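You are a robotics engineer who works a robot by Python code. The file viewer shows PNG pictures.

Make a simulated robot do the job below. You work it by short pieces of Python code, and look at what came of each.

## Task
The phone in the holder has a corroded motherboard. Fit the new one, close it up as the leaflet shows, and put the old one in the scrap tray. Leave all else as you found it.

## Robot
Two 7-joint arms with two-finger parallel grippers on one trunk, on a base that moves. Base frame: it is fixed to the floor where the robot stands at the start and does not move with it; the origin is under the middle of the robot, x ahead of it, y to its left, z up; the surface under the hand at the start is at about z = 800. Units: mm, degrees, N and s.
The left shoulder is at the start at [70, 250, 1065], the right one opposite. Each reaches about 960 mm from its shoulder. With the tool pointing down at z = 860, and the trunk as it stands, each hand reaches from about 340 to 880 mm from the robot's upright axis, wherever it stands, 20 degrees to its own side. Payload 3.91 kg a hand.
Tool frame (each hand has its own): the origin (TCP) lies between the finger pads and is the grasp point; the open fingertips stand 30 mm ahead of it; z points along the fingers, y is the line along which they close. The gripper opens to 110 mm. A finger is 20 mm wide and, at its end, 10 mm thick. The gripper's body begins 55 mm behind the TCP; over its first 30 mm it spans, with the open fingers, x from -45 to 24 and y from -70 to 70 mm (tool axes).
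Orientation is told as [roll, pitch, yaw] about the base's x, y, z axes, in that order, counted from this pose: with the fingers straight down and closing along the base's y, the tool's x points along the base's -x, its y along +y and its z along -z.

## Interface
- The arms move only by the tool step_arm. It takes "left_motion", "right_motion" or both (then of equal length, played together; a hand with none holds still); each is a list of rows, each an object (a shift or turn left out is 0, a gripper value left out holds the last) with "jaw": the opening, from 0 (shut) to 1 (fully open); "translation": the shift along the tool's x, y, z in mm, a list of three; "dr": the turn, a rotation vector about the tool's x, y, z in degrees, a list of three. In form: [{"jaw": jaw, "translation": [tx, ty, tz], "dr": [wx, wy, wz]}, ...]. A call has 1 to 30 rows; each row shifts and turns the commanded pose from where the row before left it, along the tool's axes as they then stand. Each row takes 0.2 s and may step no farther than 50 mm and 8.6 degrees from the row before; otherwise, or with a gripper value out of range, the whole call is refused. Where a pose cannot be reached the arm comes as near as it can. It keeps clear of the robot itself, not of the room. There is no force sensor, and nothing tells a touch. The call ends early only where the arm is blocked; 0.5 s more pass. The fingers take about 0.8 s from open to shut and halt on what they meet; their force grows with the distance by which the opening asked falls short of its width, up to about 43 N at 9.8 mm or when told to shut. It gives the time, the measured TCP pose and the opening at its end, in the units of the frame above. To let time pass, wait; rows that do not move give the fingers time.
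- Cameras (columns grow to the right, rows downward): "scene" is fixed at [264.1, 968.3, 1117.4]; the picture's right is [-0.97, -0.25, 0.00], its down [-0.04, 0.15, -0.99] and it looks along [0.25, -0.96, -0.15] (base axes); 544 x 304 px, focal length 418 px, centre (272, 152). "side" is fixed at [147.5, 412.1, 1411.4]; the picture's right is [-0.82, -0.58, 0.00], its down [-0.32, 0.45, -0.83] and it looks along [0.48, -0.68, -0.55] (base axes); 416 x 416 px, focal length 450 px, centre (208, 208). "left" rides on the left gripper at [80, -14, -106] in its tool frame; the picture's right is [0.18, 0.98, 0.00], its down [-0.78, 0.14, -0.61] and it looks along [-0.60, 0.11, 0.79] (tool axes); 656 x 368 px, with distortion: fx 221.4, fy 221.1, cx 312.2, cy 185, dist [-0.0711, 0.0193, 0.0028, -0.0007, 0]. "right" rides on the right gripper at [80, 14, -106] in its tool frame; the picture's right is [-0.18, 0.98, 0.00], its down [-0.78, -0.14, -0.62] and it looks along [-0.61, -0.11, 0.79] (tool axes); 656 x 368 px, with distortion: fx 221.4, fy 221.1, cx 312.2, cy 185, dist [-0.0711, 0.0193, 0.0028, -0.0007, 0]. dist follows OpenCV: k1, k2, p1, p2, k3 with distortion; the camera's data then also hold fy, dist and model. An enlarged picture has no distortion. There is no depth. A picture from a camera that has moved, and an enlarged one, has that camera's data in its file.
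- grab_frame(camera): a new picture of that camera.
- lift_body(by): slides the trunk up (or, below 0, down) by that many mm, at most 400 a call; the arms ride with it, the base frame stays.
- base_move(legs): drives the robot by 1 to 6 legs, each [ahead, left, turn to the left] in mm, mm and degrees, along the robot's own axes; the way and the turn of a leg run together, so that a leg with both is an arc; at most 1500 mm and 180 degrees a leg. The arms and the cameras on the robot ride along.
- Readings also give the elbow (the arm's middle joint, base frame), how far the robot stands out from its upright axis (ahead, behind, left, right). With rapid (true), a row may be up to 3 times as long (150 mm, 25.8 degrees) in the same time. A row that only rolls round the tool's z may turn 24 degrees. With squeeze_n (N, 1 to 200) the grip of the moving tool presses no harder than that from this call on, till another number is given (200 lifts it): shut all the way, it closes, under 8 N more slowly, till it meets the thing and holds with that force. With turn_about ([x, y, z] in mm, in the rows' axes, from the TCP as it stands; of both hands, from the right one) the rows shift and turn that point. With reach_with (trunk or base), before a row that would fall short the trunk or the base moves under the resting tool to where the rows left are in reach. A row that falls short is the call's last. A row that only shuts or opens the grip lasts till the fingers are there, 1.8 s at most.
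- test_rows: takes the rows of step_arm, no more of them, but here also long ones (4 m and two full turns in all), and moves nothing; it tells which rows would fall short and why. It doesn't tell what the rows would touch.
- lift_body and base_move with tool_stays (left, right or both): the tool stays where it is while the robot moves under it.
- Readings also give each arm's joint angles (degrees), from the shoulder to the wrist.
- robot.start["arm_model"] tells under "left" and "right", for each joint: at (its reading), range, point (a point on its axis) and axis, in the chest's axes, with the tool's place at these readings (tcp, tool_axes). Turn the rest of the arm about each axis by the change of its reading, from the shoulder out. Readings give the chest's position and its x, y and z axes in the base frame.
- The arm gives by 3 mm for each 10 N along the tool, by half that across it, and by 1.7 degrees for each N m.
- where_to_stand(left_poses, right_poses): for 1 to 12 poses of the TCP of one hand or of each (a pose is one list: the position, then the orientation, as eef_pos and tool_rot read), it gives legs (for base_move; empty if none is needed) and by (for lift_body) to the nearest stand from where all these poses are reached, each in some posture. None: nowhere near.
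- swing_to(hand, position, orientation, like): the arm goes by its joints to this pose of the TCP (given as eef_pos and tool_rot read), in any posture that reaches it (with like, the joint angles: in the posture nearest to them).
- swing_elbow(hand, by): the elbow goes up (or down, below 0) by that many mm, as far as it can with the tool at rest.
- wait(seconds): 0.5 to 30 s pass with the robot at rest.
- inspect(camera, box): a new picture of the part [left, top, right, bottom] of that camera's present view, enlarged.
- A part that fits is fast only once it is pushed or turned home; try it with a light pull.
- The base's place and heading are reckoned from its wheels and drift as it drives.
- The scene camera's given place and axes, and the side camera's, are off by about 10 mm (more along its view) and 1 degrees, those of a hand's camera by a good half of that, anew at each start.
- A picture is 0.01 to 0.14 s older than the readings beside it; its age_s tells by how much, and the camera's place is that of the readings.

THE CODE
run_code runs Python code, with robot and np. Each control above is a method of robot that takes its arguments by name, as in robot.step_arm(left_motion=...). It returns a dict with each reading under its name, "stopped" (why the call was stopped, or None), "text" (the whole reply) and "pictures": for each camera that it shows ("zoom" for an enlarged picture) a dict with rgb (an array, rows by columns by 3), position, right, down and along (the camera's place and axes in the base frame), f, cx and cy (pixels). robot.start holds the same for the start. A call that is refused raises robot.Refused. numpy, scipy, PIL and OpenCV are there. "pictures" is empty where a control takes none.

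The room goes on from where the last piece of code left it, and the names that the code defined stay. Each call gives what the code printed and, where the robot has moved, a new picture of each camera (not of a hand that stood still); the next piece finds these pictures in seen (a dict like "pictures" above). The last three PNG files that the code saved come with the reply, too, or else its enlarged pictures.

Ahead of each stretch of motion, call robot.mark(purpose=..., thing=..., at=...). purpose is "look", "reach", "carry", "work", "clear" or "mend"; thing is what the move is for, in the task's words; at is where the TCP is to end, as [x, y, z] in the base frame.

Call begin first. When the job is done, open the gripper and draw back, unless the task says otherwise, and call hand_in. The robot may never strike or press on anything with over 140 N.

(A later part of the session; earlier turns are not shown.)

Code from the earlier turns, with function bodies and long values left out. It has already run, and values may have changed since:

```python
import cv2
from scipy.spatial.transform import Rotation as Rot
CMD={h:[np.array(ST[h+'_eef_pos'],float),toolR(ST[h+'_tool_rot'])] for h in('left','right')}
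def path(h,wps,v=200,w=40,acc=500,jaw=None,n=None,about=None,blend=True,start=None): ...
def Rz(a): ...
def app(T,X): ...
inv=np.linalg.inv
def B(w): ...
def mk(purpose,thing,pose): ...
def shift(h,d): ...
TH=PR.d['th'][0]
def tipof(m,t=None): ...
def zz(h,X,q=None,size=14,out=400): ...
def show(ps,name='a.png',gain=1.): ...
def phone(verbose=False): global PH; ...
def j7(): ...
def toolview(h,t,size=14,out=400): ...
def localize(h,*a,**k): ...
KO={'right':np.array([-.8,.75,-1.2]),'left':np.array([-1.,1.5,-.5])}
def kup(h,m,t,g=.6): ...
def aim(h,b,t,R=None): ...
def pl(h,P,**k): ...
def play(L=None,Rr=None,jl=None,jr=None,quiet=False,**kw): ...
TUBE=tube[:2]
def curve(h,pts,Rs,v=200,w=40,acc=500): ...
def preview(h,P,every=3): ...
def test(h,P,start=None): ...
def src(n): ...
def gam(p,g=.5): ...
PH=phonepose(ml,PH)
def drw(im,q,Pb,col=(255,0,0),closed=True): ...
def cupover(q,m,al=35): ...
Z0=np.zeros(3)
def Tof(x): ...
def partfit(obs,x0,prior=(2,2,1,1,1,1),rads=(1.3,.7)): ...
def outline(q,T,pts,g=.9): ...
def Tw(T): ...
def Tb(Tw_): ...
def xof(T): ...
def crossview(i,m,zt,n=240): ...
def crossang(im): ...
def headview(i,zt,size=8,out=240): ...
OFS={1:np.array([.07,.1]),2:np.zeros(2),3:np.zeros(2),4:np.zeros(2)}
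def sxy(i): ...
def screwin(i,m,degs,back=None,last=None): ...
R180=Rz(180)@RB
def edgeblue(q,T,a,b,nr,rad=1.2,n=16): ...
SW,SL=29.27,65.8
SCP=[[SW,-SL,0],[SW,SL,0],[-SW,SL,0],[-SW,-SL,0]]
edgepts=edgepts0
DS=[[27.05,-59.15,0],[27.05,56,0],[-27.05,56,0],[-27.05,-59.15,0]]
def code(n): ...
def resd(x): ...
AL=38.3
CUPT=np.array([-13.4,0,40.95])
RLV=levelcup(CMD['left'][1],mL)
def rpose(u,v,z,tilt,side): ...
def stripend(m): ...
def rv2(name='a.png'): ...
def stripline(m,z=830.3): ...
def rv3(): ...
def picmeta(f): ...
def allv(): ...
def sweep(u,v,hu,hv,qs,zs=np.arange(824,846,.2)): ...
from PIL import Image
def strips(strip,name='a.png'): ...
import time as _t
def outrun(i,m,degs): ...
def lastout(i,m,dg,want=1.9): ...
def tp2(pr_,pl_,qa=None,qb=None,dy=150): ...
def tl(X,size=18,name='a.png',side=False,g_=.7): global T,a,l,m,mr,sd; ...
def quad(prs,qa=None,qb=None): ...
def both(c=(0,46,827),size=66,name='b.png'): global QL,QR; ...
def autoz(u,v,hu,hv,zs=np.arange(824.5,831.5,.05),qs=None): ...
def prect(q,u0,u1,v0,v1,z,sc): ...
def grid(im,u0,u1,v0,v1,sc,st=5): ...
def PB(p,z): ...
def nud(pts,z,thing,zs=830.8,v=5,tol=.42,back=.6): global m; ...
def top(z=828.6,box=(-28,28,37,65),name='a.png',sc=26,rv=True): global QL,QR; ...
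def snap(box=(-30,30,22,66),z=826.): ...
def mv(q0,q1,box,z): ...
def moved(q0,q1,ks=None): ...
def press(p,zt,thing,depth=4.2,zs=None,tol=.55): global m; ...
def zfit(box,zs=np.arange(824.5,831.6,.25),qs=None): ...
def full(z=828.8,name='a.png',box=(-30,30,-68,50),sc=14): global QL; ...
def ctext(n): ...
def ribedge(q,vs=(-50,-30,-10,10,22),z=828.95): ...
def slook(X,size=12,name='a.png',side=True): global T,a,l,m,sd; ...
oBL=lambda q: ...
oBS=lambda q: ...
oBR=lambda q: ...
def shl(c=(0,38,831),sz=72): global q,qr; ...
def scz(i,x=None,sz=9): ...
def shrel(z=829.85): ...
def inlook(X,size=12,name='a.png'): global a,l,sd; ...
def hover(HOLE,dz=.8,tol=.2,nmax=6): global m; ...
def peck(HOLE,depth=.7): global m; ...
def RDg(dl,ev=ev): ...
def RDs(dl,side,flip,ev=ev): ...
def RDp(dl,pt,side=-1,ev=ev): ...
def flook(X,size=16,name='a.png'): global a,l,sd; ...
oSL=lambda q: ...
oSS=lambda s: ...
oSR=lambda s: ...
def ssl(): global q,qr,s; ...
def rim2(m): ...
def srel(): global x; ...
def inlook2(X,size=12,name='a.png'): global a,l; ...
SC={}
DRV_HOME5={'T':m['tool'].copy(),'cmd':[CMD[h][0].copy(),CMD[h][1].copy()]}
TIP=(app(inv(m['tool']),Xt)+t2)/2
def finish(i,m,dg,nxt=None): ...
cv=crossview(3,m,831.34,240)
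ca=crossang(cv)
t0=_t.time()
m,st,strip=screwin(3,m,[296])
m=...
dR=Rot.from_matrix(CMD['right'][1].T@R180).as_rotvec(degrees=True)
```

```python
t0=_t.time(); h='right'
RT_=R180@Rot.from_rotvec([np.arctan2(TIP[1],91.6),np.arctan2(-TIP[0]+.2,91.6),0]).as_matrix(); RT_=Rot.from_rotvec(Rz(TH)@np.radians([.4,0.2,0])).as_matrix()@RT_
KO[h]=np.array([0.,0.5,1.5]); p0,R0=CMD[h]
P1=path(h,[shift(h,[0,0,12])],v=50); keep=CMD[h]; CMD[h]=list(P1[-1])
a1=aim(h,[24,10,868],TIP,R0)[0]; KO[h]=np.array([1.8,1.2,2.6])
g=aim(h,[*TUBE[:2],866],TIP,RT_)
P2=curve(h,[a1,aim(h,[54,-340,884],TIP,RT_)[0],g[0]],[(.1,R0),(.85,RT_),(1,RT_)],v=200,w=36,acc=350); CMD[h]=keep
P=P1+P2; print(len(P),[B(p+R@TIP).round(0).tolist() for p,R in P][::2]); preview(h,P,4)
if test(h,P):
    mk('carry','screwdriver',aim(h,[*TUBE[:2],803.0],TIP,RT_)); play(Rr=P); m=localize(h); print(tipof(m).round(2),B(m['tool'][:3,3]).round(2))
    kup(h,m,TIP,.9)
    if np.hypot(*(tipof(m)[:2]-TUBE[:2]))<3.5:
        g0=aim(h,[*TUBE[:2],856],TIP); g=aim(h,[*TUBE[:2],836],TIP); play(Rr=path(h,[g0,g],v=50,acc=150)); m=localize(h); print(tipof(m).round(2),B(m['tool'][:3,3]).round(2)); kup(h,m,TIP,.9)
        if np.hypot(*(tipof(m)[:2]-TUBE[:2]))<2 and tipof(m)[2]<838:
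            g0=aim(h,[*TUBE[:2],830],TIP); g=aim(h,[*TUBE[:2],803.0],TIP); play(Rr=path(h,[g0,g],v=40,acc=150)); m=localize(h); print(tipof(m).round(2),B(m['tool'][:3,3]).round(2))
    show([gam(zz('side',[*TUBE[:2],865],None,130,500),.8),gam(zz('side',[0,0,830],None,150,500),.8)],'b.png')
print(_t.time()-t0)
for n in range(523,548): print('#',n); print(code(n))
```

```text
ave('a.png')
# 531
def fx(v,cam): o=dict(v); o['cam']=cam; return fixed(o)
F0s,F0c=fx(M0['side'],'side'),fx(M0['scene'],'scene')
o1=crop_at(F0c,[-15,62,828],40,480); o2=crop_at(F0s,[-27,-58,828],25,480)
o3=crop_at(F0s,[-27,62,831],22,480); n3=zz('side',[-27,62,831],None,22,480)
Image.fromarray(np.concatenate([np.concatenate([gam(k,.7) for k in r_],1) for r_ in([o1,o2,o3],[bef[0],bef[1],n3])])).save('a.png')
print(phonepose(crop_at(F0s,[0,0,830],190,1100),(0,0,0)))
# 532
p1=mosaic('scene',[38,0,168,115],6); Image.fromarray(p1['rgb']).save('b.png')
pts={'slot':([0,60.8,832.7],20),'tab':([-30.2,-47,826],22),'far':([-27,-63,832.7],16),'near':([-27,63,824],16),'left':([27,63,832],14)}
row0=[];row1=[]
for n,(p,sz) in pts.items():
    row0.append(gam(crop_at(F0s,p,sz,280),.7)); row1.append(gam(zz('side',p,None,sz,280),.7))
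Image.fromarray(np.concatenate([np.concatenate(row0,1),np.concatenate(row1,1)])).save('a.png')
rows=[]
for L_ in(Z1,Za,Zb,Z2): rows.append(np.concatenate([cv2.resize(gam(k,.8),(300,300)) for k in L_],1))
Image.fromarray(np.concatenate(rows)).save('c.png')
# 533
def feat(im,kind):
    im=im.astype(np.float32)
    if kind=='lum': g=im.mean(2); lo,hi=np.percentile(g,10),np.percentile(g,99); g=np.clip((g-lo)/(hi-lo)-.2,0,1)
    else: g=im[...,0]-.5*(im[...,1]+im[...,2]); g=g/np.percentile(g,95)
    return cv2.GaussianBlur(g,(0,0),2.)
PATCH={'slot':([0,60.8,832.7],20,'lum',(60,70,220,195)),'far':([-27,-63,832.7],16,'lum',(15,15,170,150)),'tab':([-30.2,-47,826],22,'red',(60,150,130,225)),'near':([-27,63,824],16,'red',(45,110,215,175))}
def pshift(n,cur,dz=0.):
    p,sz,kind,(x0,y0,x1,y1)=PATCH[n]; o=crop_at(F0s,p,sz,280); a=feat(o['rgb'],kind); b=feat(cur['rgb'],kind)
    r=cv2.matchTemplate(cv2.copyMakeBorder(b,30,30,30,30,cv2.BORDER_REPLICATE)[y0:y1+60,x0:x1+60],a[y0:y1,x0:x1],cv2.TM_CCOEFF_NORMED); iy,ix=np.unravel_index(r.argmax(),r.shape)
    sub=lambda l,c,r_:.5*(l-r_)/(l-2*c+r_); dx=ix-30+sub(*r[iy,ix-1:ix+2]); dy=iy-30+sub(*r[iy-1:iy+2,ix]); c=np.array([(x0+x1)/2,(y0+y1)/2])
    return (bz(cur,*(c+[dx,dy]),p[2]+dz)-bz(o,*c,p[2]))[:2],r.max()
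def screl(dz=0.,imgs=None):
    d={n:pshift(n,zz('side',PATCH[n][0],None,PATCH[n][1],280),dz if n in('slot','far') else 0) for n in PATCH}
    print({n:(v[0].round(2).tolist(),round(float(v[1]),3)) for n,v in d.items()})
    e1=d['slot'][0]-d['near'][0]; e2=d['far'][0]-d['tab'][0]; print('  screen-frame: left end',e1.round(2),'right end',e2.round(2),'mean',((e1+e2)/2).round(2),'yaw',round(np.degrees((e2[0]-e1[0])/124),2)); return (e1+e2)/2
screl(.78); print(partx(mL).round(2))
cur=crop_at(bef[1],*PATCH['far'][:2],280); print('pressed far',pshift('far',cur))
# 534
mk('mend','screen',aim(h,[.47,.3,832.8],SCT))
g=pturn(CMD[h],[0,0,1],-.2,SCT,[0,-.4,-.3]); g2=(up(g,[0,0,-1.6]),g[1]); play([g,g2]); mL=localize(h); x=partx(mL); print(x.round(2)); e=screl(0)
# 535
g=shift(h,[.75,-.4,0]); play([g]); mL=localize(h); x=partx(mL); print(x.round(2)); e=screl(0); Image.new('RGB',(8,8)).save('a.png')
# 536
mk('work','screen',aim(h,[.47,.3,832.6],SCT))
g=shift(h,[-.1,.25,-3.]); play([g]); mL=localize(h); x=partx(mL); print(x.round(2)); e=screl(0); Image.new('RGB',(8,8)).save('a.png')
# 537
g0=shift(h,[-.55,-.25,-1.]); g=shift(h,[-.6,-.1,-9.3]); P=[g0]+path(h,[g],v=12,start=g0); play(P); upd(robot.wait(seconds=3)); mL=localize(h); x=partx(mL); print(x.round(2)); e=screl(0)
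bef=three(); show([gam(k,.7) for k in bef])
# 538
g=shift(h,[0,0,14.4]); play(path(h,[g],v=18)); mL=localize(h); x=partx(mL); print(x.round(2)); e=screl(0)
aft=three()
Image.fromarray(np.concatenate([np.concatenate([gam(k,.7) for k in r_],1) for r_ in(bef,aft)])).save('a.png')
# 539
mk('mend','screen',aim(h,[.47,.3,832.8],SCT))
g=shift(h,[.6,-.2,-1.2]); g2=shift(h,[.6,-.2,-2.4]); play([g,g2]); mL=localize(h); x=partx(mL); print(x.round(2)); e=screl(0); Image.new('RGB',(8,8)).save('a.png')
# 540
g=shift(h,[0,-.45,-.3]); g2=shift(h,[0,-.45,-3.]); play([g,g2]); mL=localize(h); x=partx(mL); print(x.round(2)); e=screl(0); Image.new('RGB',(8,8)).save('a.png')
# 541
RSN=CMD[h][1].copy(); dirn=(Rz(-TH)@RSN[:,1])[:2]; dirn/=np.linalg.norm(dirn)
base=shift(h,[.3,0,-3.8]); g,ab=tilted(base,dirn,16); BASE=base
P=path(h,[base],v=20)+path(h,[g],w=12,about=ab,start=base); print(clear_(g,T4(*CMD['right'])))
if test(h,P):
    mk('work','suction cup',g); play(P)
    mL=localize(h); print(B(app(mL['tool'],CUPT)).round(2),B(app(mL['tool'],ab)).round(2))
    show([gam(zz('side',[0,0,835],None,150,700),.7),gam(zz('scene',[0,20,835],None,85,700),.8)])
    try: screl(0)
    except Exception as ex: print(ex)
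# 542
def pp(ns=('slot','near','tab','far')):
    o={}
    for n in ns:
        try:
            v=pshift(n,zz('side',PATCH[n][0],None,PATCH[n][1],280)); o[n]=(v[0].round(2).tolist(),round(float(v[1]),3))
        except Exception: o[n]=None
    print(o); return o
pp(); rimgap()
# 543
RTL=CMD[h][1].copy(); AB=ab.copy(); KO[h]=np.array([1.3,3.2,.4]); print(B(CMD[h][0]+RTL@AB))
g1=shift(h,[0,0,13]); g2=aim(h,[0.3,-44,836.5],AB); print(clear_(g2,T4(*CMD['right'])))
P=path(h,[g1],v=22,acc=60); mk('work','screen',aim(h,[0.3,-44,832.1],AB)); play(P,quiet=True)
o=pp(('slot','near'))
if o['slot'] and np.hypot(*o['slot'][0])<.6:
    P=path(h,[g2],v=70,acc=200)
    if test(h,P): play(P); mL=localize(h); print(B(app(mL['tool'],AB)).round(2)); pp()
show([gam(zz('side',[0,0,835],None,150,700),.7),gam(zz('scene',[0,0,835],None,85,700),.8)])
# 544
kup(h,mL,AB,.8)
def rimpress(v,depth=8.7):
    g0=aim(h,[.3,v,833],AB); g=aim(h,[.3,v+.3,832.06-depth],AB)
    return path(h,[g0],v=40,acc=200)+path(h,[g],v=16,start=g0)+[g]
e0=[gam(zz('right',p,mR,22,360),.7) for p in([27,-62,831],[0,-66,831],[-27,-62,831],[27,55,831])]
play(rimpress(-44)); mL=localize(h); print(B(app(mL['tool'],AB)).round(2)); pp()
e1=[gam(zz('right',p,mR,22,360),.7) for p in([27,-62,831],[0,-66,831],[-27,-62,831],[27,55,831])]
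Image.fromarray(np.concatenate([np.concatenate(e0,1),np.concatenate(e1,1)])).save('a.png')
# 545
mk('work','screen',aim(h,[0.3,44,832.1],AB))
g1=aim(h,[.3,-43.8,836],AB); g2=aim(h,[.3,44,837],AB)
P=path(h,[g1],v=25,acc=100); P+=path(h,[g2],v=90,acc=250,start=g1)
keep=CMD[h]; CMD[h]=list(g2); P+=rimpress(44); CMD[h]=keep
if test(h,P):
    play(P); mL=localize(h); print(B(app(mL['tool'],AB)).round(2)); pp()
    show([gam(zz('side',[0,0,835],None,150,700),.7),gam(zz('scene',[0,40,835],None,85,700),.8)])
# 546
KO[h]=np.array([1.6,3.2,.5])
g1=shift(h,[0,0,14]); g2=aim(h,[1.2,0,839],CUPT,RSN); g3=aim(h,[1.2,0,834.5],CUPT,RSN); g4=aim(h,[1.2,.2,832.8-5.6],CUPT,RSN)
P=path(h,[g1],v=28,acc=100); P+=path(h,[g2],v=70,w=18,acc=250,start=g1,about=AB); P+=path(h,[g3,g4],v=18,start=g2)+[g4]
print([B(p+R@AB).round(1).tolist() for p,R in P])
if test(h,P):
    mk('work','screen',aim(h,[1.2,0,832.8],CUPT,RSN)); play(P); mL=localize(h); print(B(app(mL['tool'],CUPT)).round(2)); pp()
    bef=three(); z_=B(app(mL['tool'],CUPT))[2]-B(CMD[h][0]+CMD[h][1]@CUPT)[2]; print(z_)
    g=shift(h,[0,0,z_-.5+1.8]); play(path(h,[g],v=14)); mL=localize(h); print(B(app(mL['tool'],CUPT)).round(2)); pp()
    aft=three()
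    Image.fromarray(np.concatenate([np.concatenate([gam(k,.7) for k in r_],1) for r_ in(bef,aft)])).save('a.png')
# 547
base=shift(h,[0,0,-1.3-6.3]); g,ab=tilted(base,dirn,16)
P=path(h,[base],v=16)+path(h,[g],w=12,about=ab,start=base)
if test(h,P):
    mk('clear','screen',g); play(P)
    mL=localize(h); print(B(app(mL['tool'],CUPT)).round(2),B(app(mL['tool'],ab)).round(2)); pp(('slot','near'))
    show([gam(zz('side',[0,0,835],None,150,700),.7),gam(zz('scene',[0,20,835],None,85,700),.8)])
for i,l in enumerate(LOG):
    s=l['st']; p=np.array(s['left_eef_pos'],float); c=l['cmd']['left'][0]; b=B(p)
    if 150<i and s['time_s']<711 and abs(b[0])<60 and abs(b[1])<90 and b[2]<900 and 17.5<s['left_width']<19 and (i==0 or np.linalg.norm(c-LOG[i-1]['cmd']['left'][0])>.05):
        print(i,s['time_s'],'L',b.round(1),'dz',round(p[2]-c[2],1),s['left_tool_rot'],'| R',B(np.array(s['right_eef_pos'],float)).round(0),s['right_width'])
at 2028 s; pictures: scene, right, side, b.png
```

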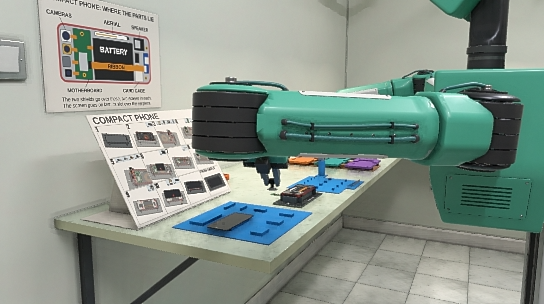

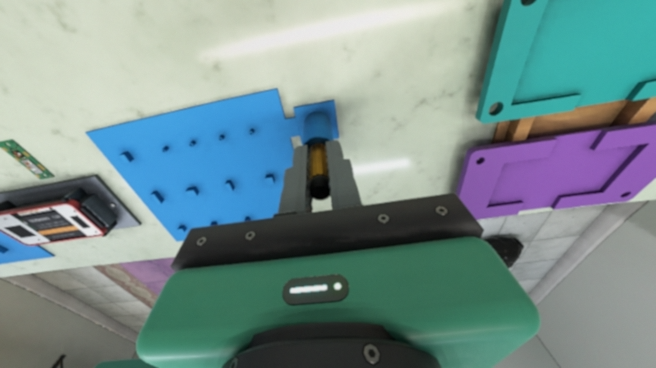

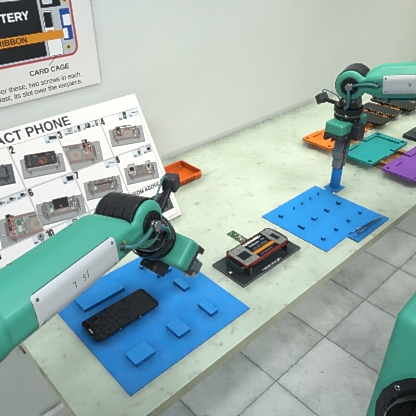

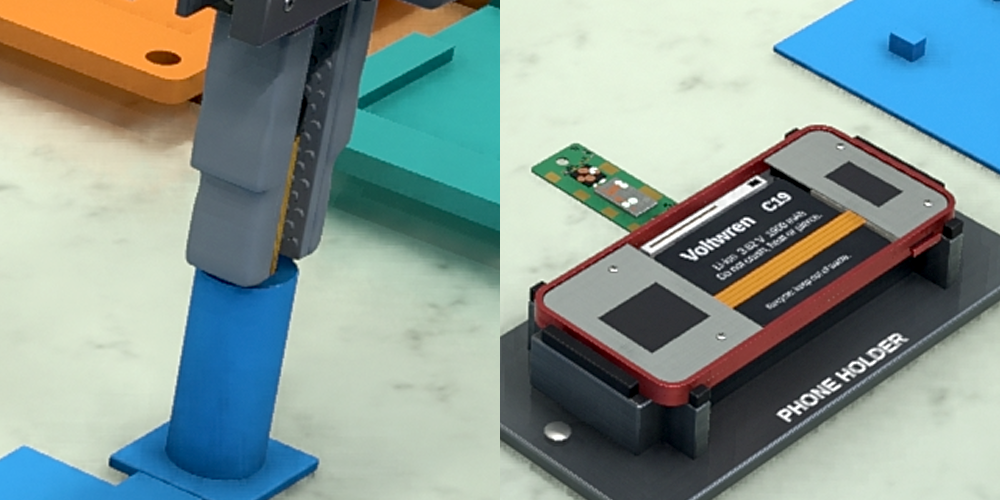

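```python
t0=_t.time(); h='right'; print(tipof(m).round(2),B(m['tool'][:3,3]).round(2),B(CMD[h][0]).round(2))
if tipof(m)[2]<804.5:
    g1=shift(h,[0,0,56]); mk('clear','screwdriver',g1)
    P1=[tuple(CMD[h])]*2+path(h,[g1],v=110,acc=300); keep=CMD[h]; CMD[h]=list(g1); KO[h]=np.array([1.,2.,3.])
    g=aim(h,[69,-175,925],Z0,R180); P2=curve(h,[aim(h,[58,-320,960],Z0,R180)[0],g[0]],[(1,R180)],v=180,acc=350); CMD[h]=keep
    if test(h,P1+P2):
        play(Rr=P1,jr=[26,30],quiet=True); mk('reach','old motherboard',g); play(Rr=P2,jr=list(np.linspace(30,18,len(P2))))
mL=localize('left'); print(B(app(mL['tool'],CUPT)).round(2))
q=zz('left',[54,295,811.5],mL,150,900); s=zz('side',[54,304,811.5],None,160,900); show([gam(q,.6),gam(s,.6)])
Image.fromarray(gam(zz('side',[*TUBE[:2],860],None,140,400),.8)).save('c.png')
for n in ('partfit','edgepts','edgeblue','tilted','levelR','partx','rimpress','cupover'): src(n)
print(DS if len(str(DS))<600 else type(DS), SW, SL, SCP)
```

```text
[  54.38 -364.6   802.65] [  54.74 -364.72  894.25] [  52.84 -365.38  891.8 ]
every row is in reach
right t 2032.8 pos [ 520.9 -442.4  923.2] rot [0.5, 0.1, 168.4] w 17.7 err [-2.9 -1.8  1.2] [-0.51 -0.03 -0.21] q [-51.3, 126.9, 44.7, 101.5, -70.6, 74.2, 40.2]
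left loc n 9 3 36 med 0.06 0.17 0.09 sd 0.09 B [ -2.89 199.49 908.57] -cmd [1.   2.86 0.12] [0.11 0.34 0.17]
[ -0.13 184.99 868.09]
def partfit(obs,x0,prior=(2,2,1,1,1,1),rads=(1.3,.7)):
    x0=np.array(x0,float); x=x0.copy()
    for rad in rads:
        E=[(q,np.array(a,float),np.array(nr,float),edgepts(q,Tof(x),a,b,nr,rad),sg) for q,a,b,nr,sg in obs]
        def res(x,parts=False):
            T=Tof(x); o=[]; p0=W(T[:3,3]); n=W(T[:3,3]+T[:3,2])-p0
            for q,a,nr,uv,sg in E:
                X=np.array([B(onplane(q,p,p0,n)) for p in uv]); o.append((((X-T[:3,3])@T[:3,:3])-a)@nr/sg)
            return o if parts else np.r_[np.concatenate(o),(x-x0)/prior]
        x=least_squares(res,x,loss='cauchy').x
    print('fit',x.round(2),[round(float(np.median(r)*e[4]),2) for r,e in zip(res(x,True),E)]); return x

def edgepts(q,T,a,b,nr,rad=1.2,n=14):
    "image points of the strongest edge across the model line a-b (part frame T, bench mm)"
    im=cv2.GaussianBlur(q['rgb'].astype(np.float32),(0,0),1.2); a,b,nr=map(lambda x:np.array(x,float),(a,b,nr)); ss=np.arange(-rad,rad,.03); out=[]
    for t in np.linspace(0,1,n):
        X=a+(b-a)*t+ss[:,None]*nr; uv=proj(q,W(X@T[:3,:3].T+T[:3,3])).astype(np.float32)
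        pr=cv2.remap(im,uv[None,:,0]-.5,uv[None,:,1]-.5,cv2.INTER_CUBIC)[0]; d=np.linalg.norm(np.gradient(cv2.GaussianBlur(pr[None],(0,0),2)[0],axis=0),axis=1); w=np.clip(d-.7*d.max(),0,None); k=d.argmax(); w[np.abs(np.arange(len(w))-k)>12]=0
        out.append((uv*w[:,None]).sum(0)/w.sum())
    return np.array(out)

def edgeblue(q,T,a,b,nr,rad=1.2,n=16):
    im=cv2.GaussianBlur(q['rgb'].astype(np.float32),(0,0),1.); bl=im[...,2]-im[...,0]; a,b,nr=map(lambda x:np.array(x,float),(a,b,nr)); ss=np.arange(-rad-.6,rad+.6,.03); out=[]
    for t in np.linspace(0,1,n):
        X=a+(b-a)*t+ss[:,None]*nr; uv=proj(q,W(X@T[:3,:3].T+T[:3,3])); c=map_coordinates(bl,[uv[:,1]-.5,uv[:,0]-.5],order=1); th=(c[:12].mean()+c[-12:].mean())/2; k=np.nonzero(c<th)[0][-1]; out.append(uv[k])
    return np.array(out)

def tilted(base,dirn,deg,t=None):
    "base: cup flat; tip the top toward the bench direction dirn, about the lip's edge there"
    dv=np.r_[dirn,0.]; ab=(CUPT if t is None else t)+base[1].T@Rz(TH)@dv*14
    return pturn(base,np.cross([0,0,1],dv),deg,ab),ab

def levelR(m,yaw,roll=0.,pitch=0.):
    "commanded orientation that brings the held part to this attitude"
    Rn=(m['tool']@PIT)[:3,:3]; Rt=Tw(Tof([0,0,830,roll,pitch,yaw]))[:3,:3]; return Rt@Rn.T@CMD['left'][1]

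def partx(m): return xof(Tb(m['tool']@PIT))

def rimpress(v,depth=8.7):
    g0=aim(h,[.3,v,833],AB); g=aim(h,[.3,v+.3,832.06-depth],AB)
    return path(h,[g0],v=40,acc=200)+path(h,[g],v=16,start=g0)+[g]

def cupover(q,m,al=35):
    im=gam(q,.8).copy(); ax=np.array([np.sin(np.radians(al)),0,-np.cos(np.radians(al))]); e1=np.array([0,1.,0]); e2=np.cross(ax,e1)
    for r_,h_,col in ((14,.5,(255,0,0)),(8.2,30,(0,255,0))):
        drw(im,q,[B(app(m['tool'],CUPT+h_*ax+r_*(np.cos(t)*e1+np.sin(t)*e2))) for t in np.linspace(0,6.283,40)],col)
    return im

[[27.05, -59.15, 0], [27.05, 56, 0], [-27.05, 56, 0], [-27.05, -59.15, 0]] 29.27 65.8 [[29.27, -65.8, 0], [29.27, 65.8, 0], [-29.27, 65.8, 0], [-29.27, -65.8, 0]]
at 2033 s; pictures: scene, right, side, a.png, c.png
```

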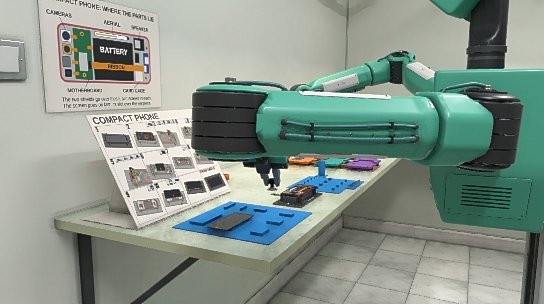

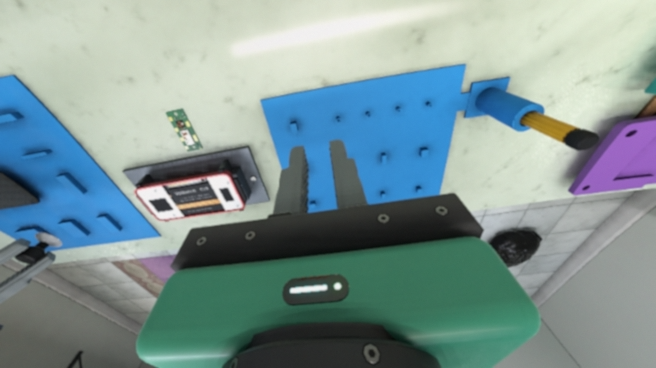

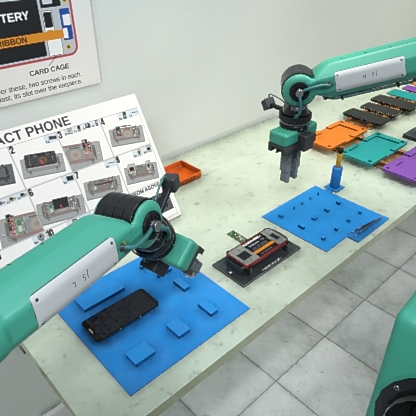

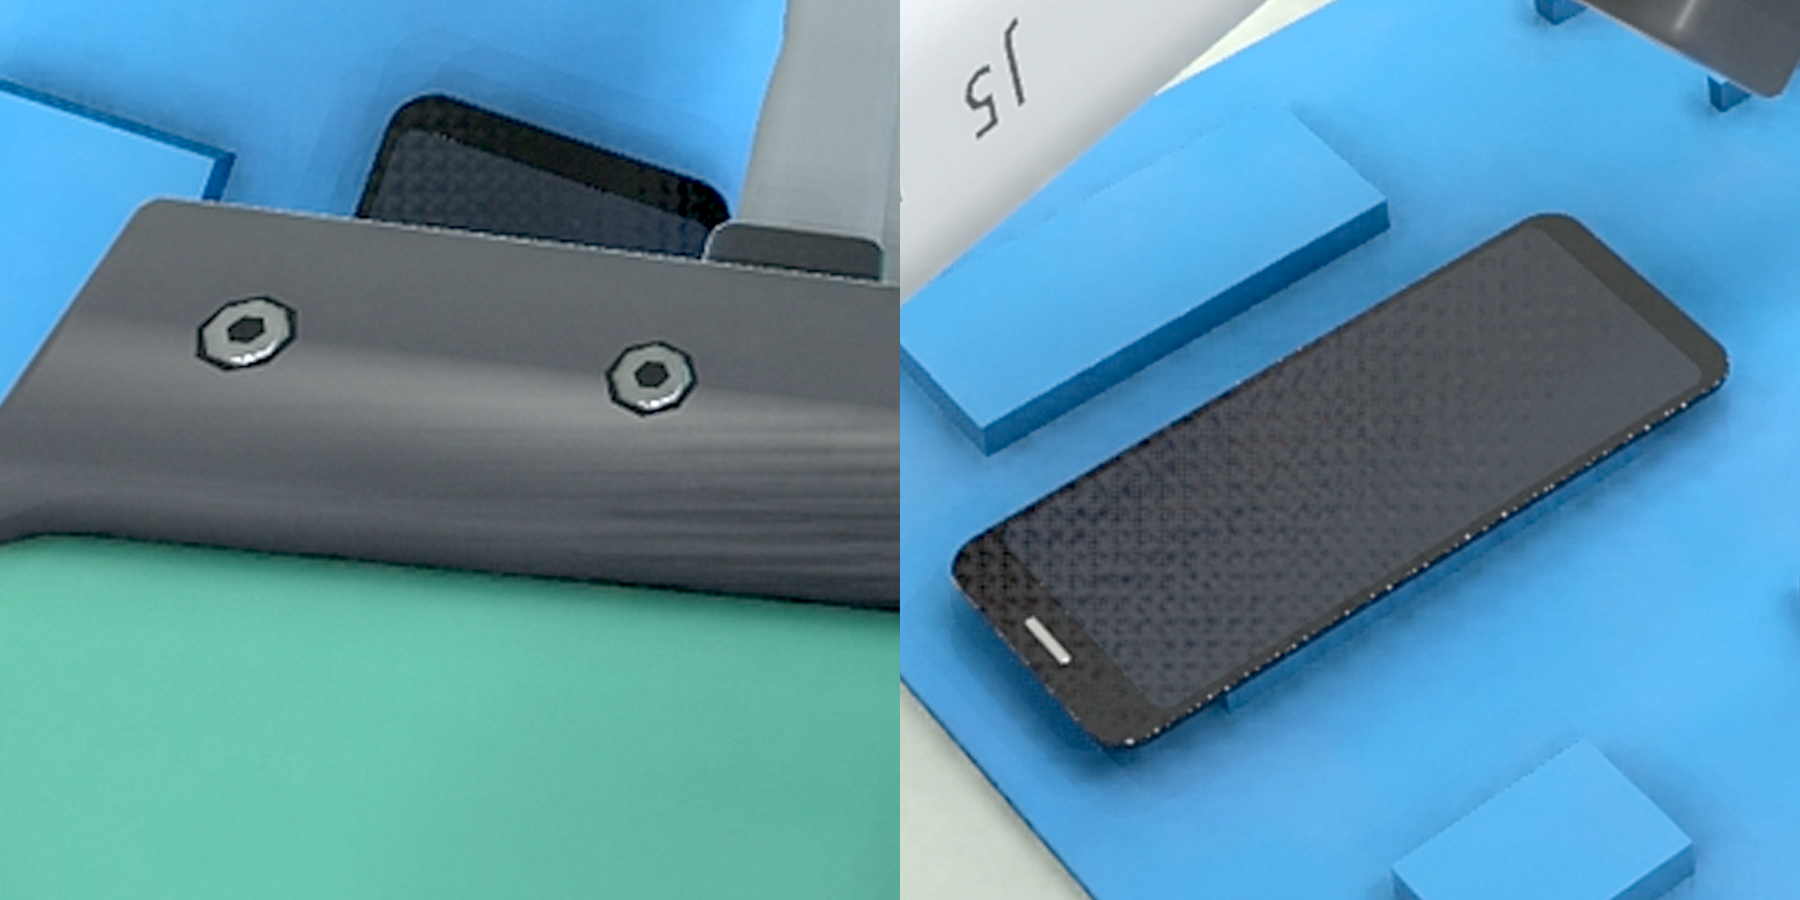

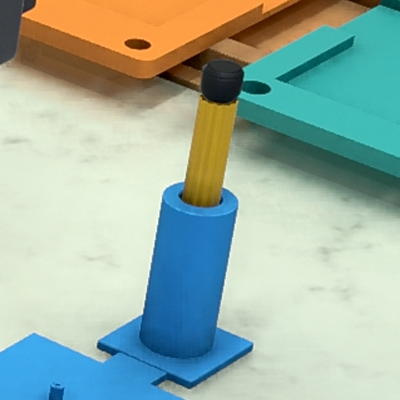

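```python
edgepts0=edgepts; edgepts=edgeblue
s=zz('side',[54,304,811.5],None,160,1000)
os2=lambda s:[(s,[SW,-56,0],[SW,56,0],[1,0,0],.15),(s,[-20,-SL,0],[20,-SL,0],[0,-1,0],.15)]
x=partfit(os2(s),[54,304.8,811.5,0,0,0],prior=(3,3,.02,.02,.02,3),rads=(2,1.2,.7)); edgepts=edgepts0
XS0=x.copy(); Image.fromarray(outline(s,Tof(x),SCP,.6)).save('a.png')
print(RLV, CMD['left'][1], AL, CUPT)
import re
for n in range(len(CODES) if 'CODES' in globals() else 0): pass
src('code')
```

```text
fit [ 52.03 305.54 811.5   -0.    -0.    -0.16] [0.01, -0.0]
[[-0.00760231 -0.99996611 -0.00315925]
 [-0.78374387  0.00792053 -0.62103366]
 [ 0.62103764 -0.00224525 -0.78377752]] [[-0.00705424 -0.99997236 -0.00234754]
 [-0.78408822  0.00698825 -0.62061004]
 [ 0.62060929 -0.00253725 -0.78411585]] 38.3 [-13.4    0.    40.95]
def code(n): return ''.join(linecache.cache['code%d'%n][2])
at 2033 s; pictures: a.png
```

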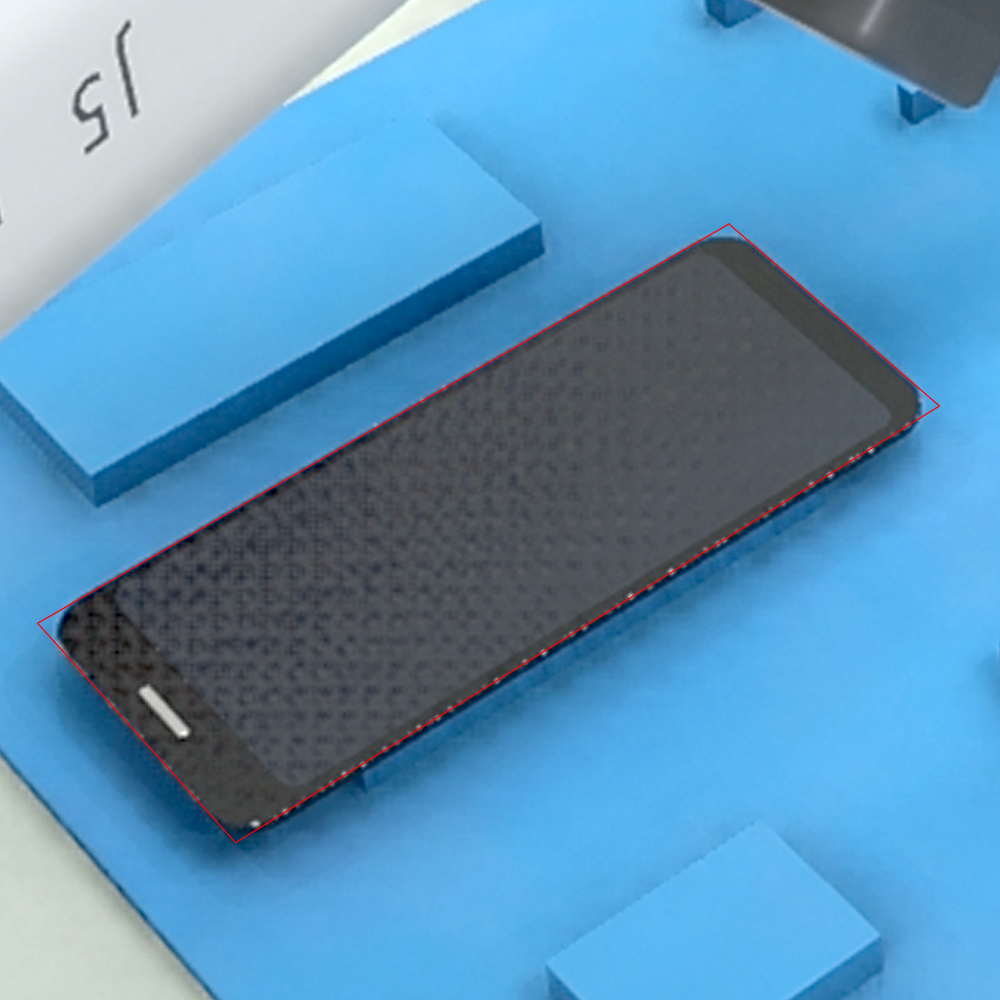

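```python
t0=_t.time(); h='left'; KO[h]=np.array([1.0,3.2,.3]); xy=[61.,305.5]
g=aim(h,[*xy,816],CUPT,RLV)
P=curve(h,[aim(h,[55,290,850],CUPT,RLV)[0],g[0]],[(1,RLV)],v=150,acc=250)
if test(h,P):
    mk('reach','screen',aim(h,[*xy,811.5],CUPT,RLV)); play(P); mL=localize(h); c=B(app(mL['tool'],CUPT)); print(c.round(2))
    ax=np.array([np.sin(np.radians(AL)),0,-np.cos(np.radians(AL))]); print((Rz(-TH)@mL['tool'][:3,:3]@ax).round(4))
    q=zz('left',[55,295,812],mL,130,700); im=cupover(q,mL,AL); drw(im,q,[ (Tof(XS0)@np.r_[p,1])[:3] for p in SCP+SCP[:1]],(255,255,0)); show([im,gam(zz('scene',[*xy,820],None,80,700),.8)])
print(_t.time()-t0)
```

```text
every row is in reach
left t 2035.7 pos [611.1  46.1 856.1] rot [0.1, 38.3, 89.5] w 18.3 err [0.1 0.4 0.1] [ 0.06  0.22 -0.16] q [86.1, 48.4, -93.2, 102.7, -72.3, 51.7, -36.6]
left loc n 13 0 3 med 0.07 None 0.1 sd 0.07 B [ 56.56 320.99 856.74] -cmd [-0.49  4.02  0.62] [0.1  0.32 0.16]
[ 59.33 306.48 816.27]
[ 0.0028 -0.0012  1.    ]
12.338214635848999
at 2036 s; pictures: scene, left, side, a.png
```

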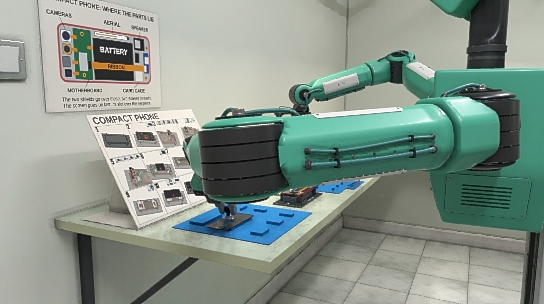

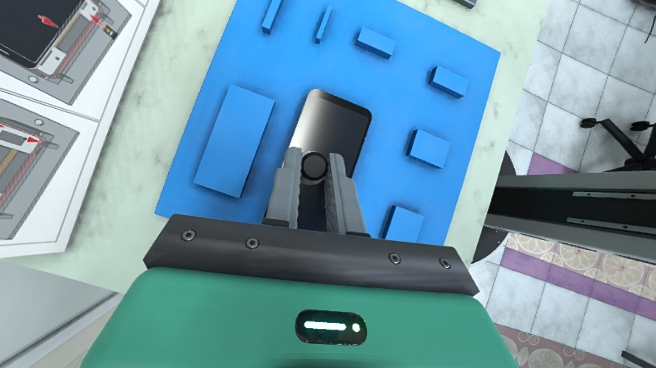

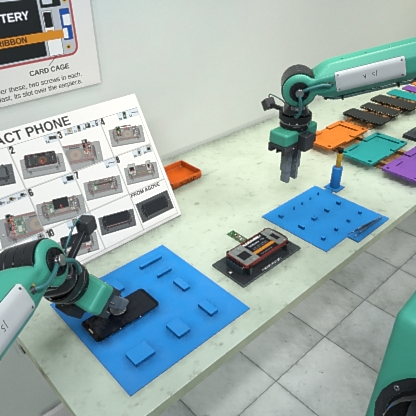

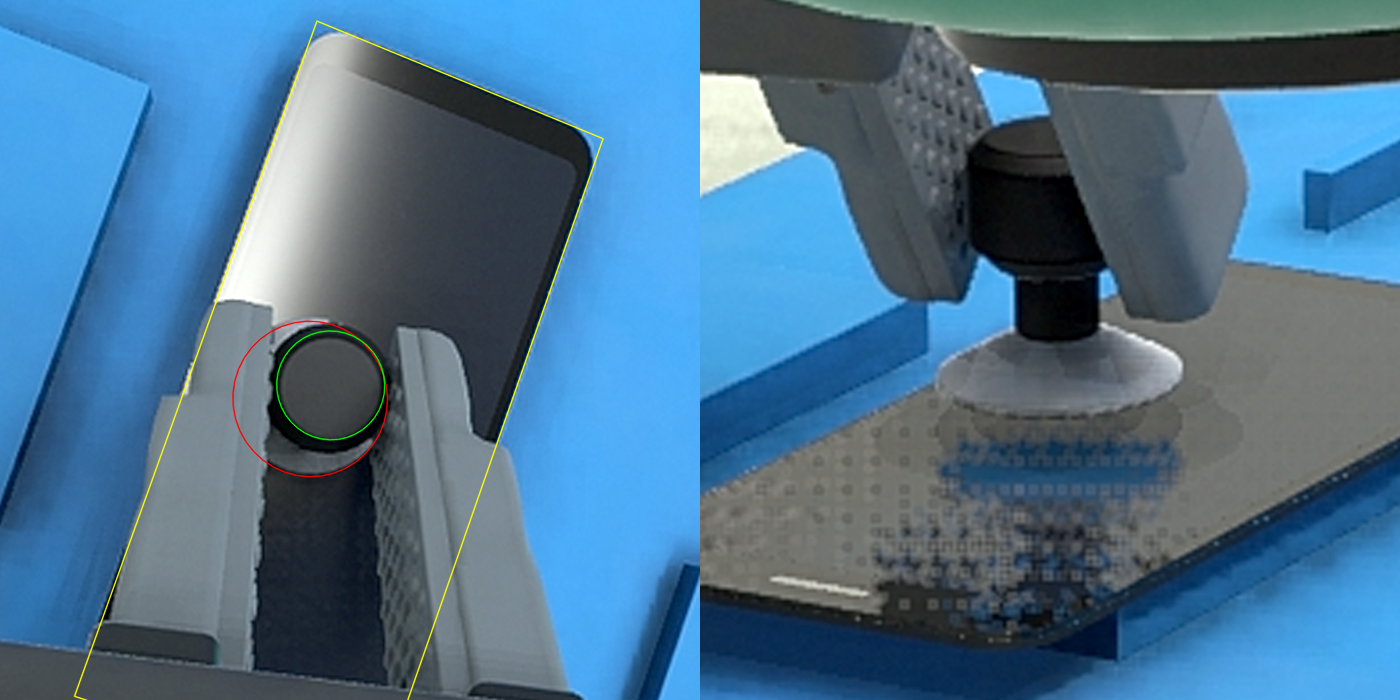

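```python
t0=_t.time(); kup(h,mL,CUPT,.9)
g0=aim(h,[*xy,813],CUPT); g=aim(h,[*xy,811.5-5.6],CUPT)
P=path(h,[g0],v=30,acc=200)+path(h,[g],v=16,start=g0)
play(P+[P[-1]]); mL=localize(h); c=B(app(mL['tool'],CUPT)); print(c.round(2)); mP=mL
q0=zz('left',[55,280,812],mL,110,900); Image.fromarray(outline(q0,Tof(XS0),SCP,.7)).save('c.png')
if abs(c[2]-811.3)<1.2:
    g=shift(h,[0,0,38]); mk('carry','screen',g)
    play(path(h,[g],v=35,acc=60))
    mL=localize(h); cb=B(app(mL['tool'],CUPT)); print(cb.round(2))
    x0=xof(Tb(mL['tool']@inv(mP['tool'])@Tw(Tof(XS0)))); print(x0.round(2))
    q=zz(h,x0[:3]+[0,-15,0],mL,140,1000); s=zz('side',x0[:3],None,160,1000); sc=zz('scene',x0[:3],None,120,900)
    show([cv2.resize(outline(k,Tof(x0),SCP,.6),(750,750),interpolation=cv2.INTER_AREA) for k in(q,s)]); Image.fromarray(outline(sc,Tof(x0),SCP,.6)).save('b.png')
print(_t.time()-t0)
```

```text
left t 2036.9 pos [611.9  44.7 851.9] rot [-0.2, 38.5, 89.4] w 18.3 err [-0.4  0.1  6.3] [-0.14 -0.01 -0.08] q [85.4, 48.1, -93.2, 102.1, -72.6, 51.1, -37.0]
left loc n 13 0 3 med 0.07 None 0.17 sd 0.07 B [ 58.46 319.6  851.48] -cmd [-0.11  3.5   5.67] [-0.07  0.1   0.19]
[ 61.4  304.97 811.06]
left t 2039.2 pos [610.9  43.5 885.1] rot [0.1, 38.3, 89.5] w 18.3 err [-1.4 -1.   1.4] [ 0.06  0.22 -0.16] q [87.9, 48.4, -91.5, 102.9, -71.2, 54.2, -35.2]
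left loc n 12 0 3 med 0.04 None 0.06 sd 0.09 B [ 58.4  319.32 884.55] -cmd [-0.18  3.25  0.72] [0.09 0.3  0.16]
[ 61.18 304.8  844.08]
[ 51.82 305.37 844.55   0.16   0.2   -0.18]
23.624844551086426
at 2039 s; pictures: scene, left, side, c.png, a.png, b.png
```

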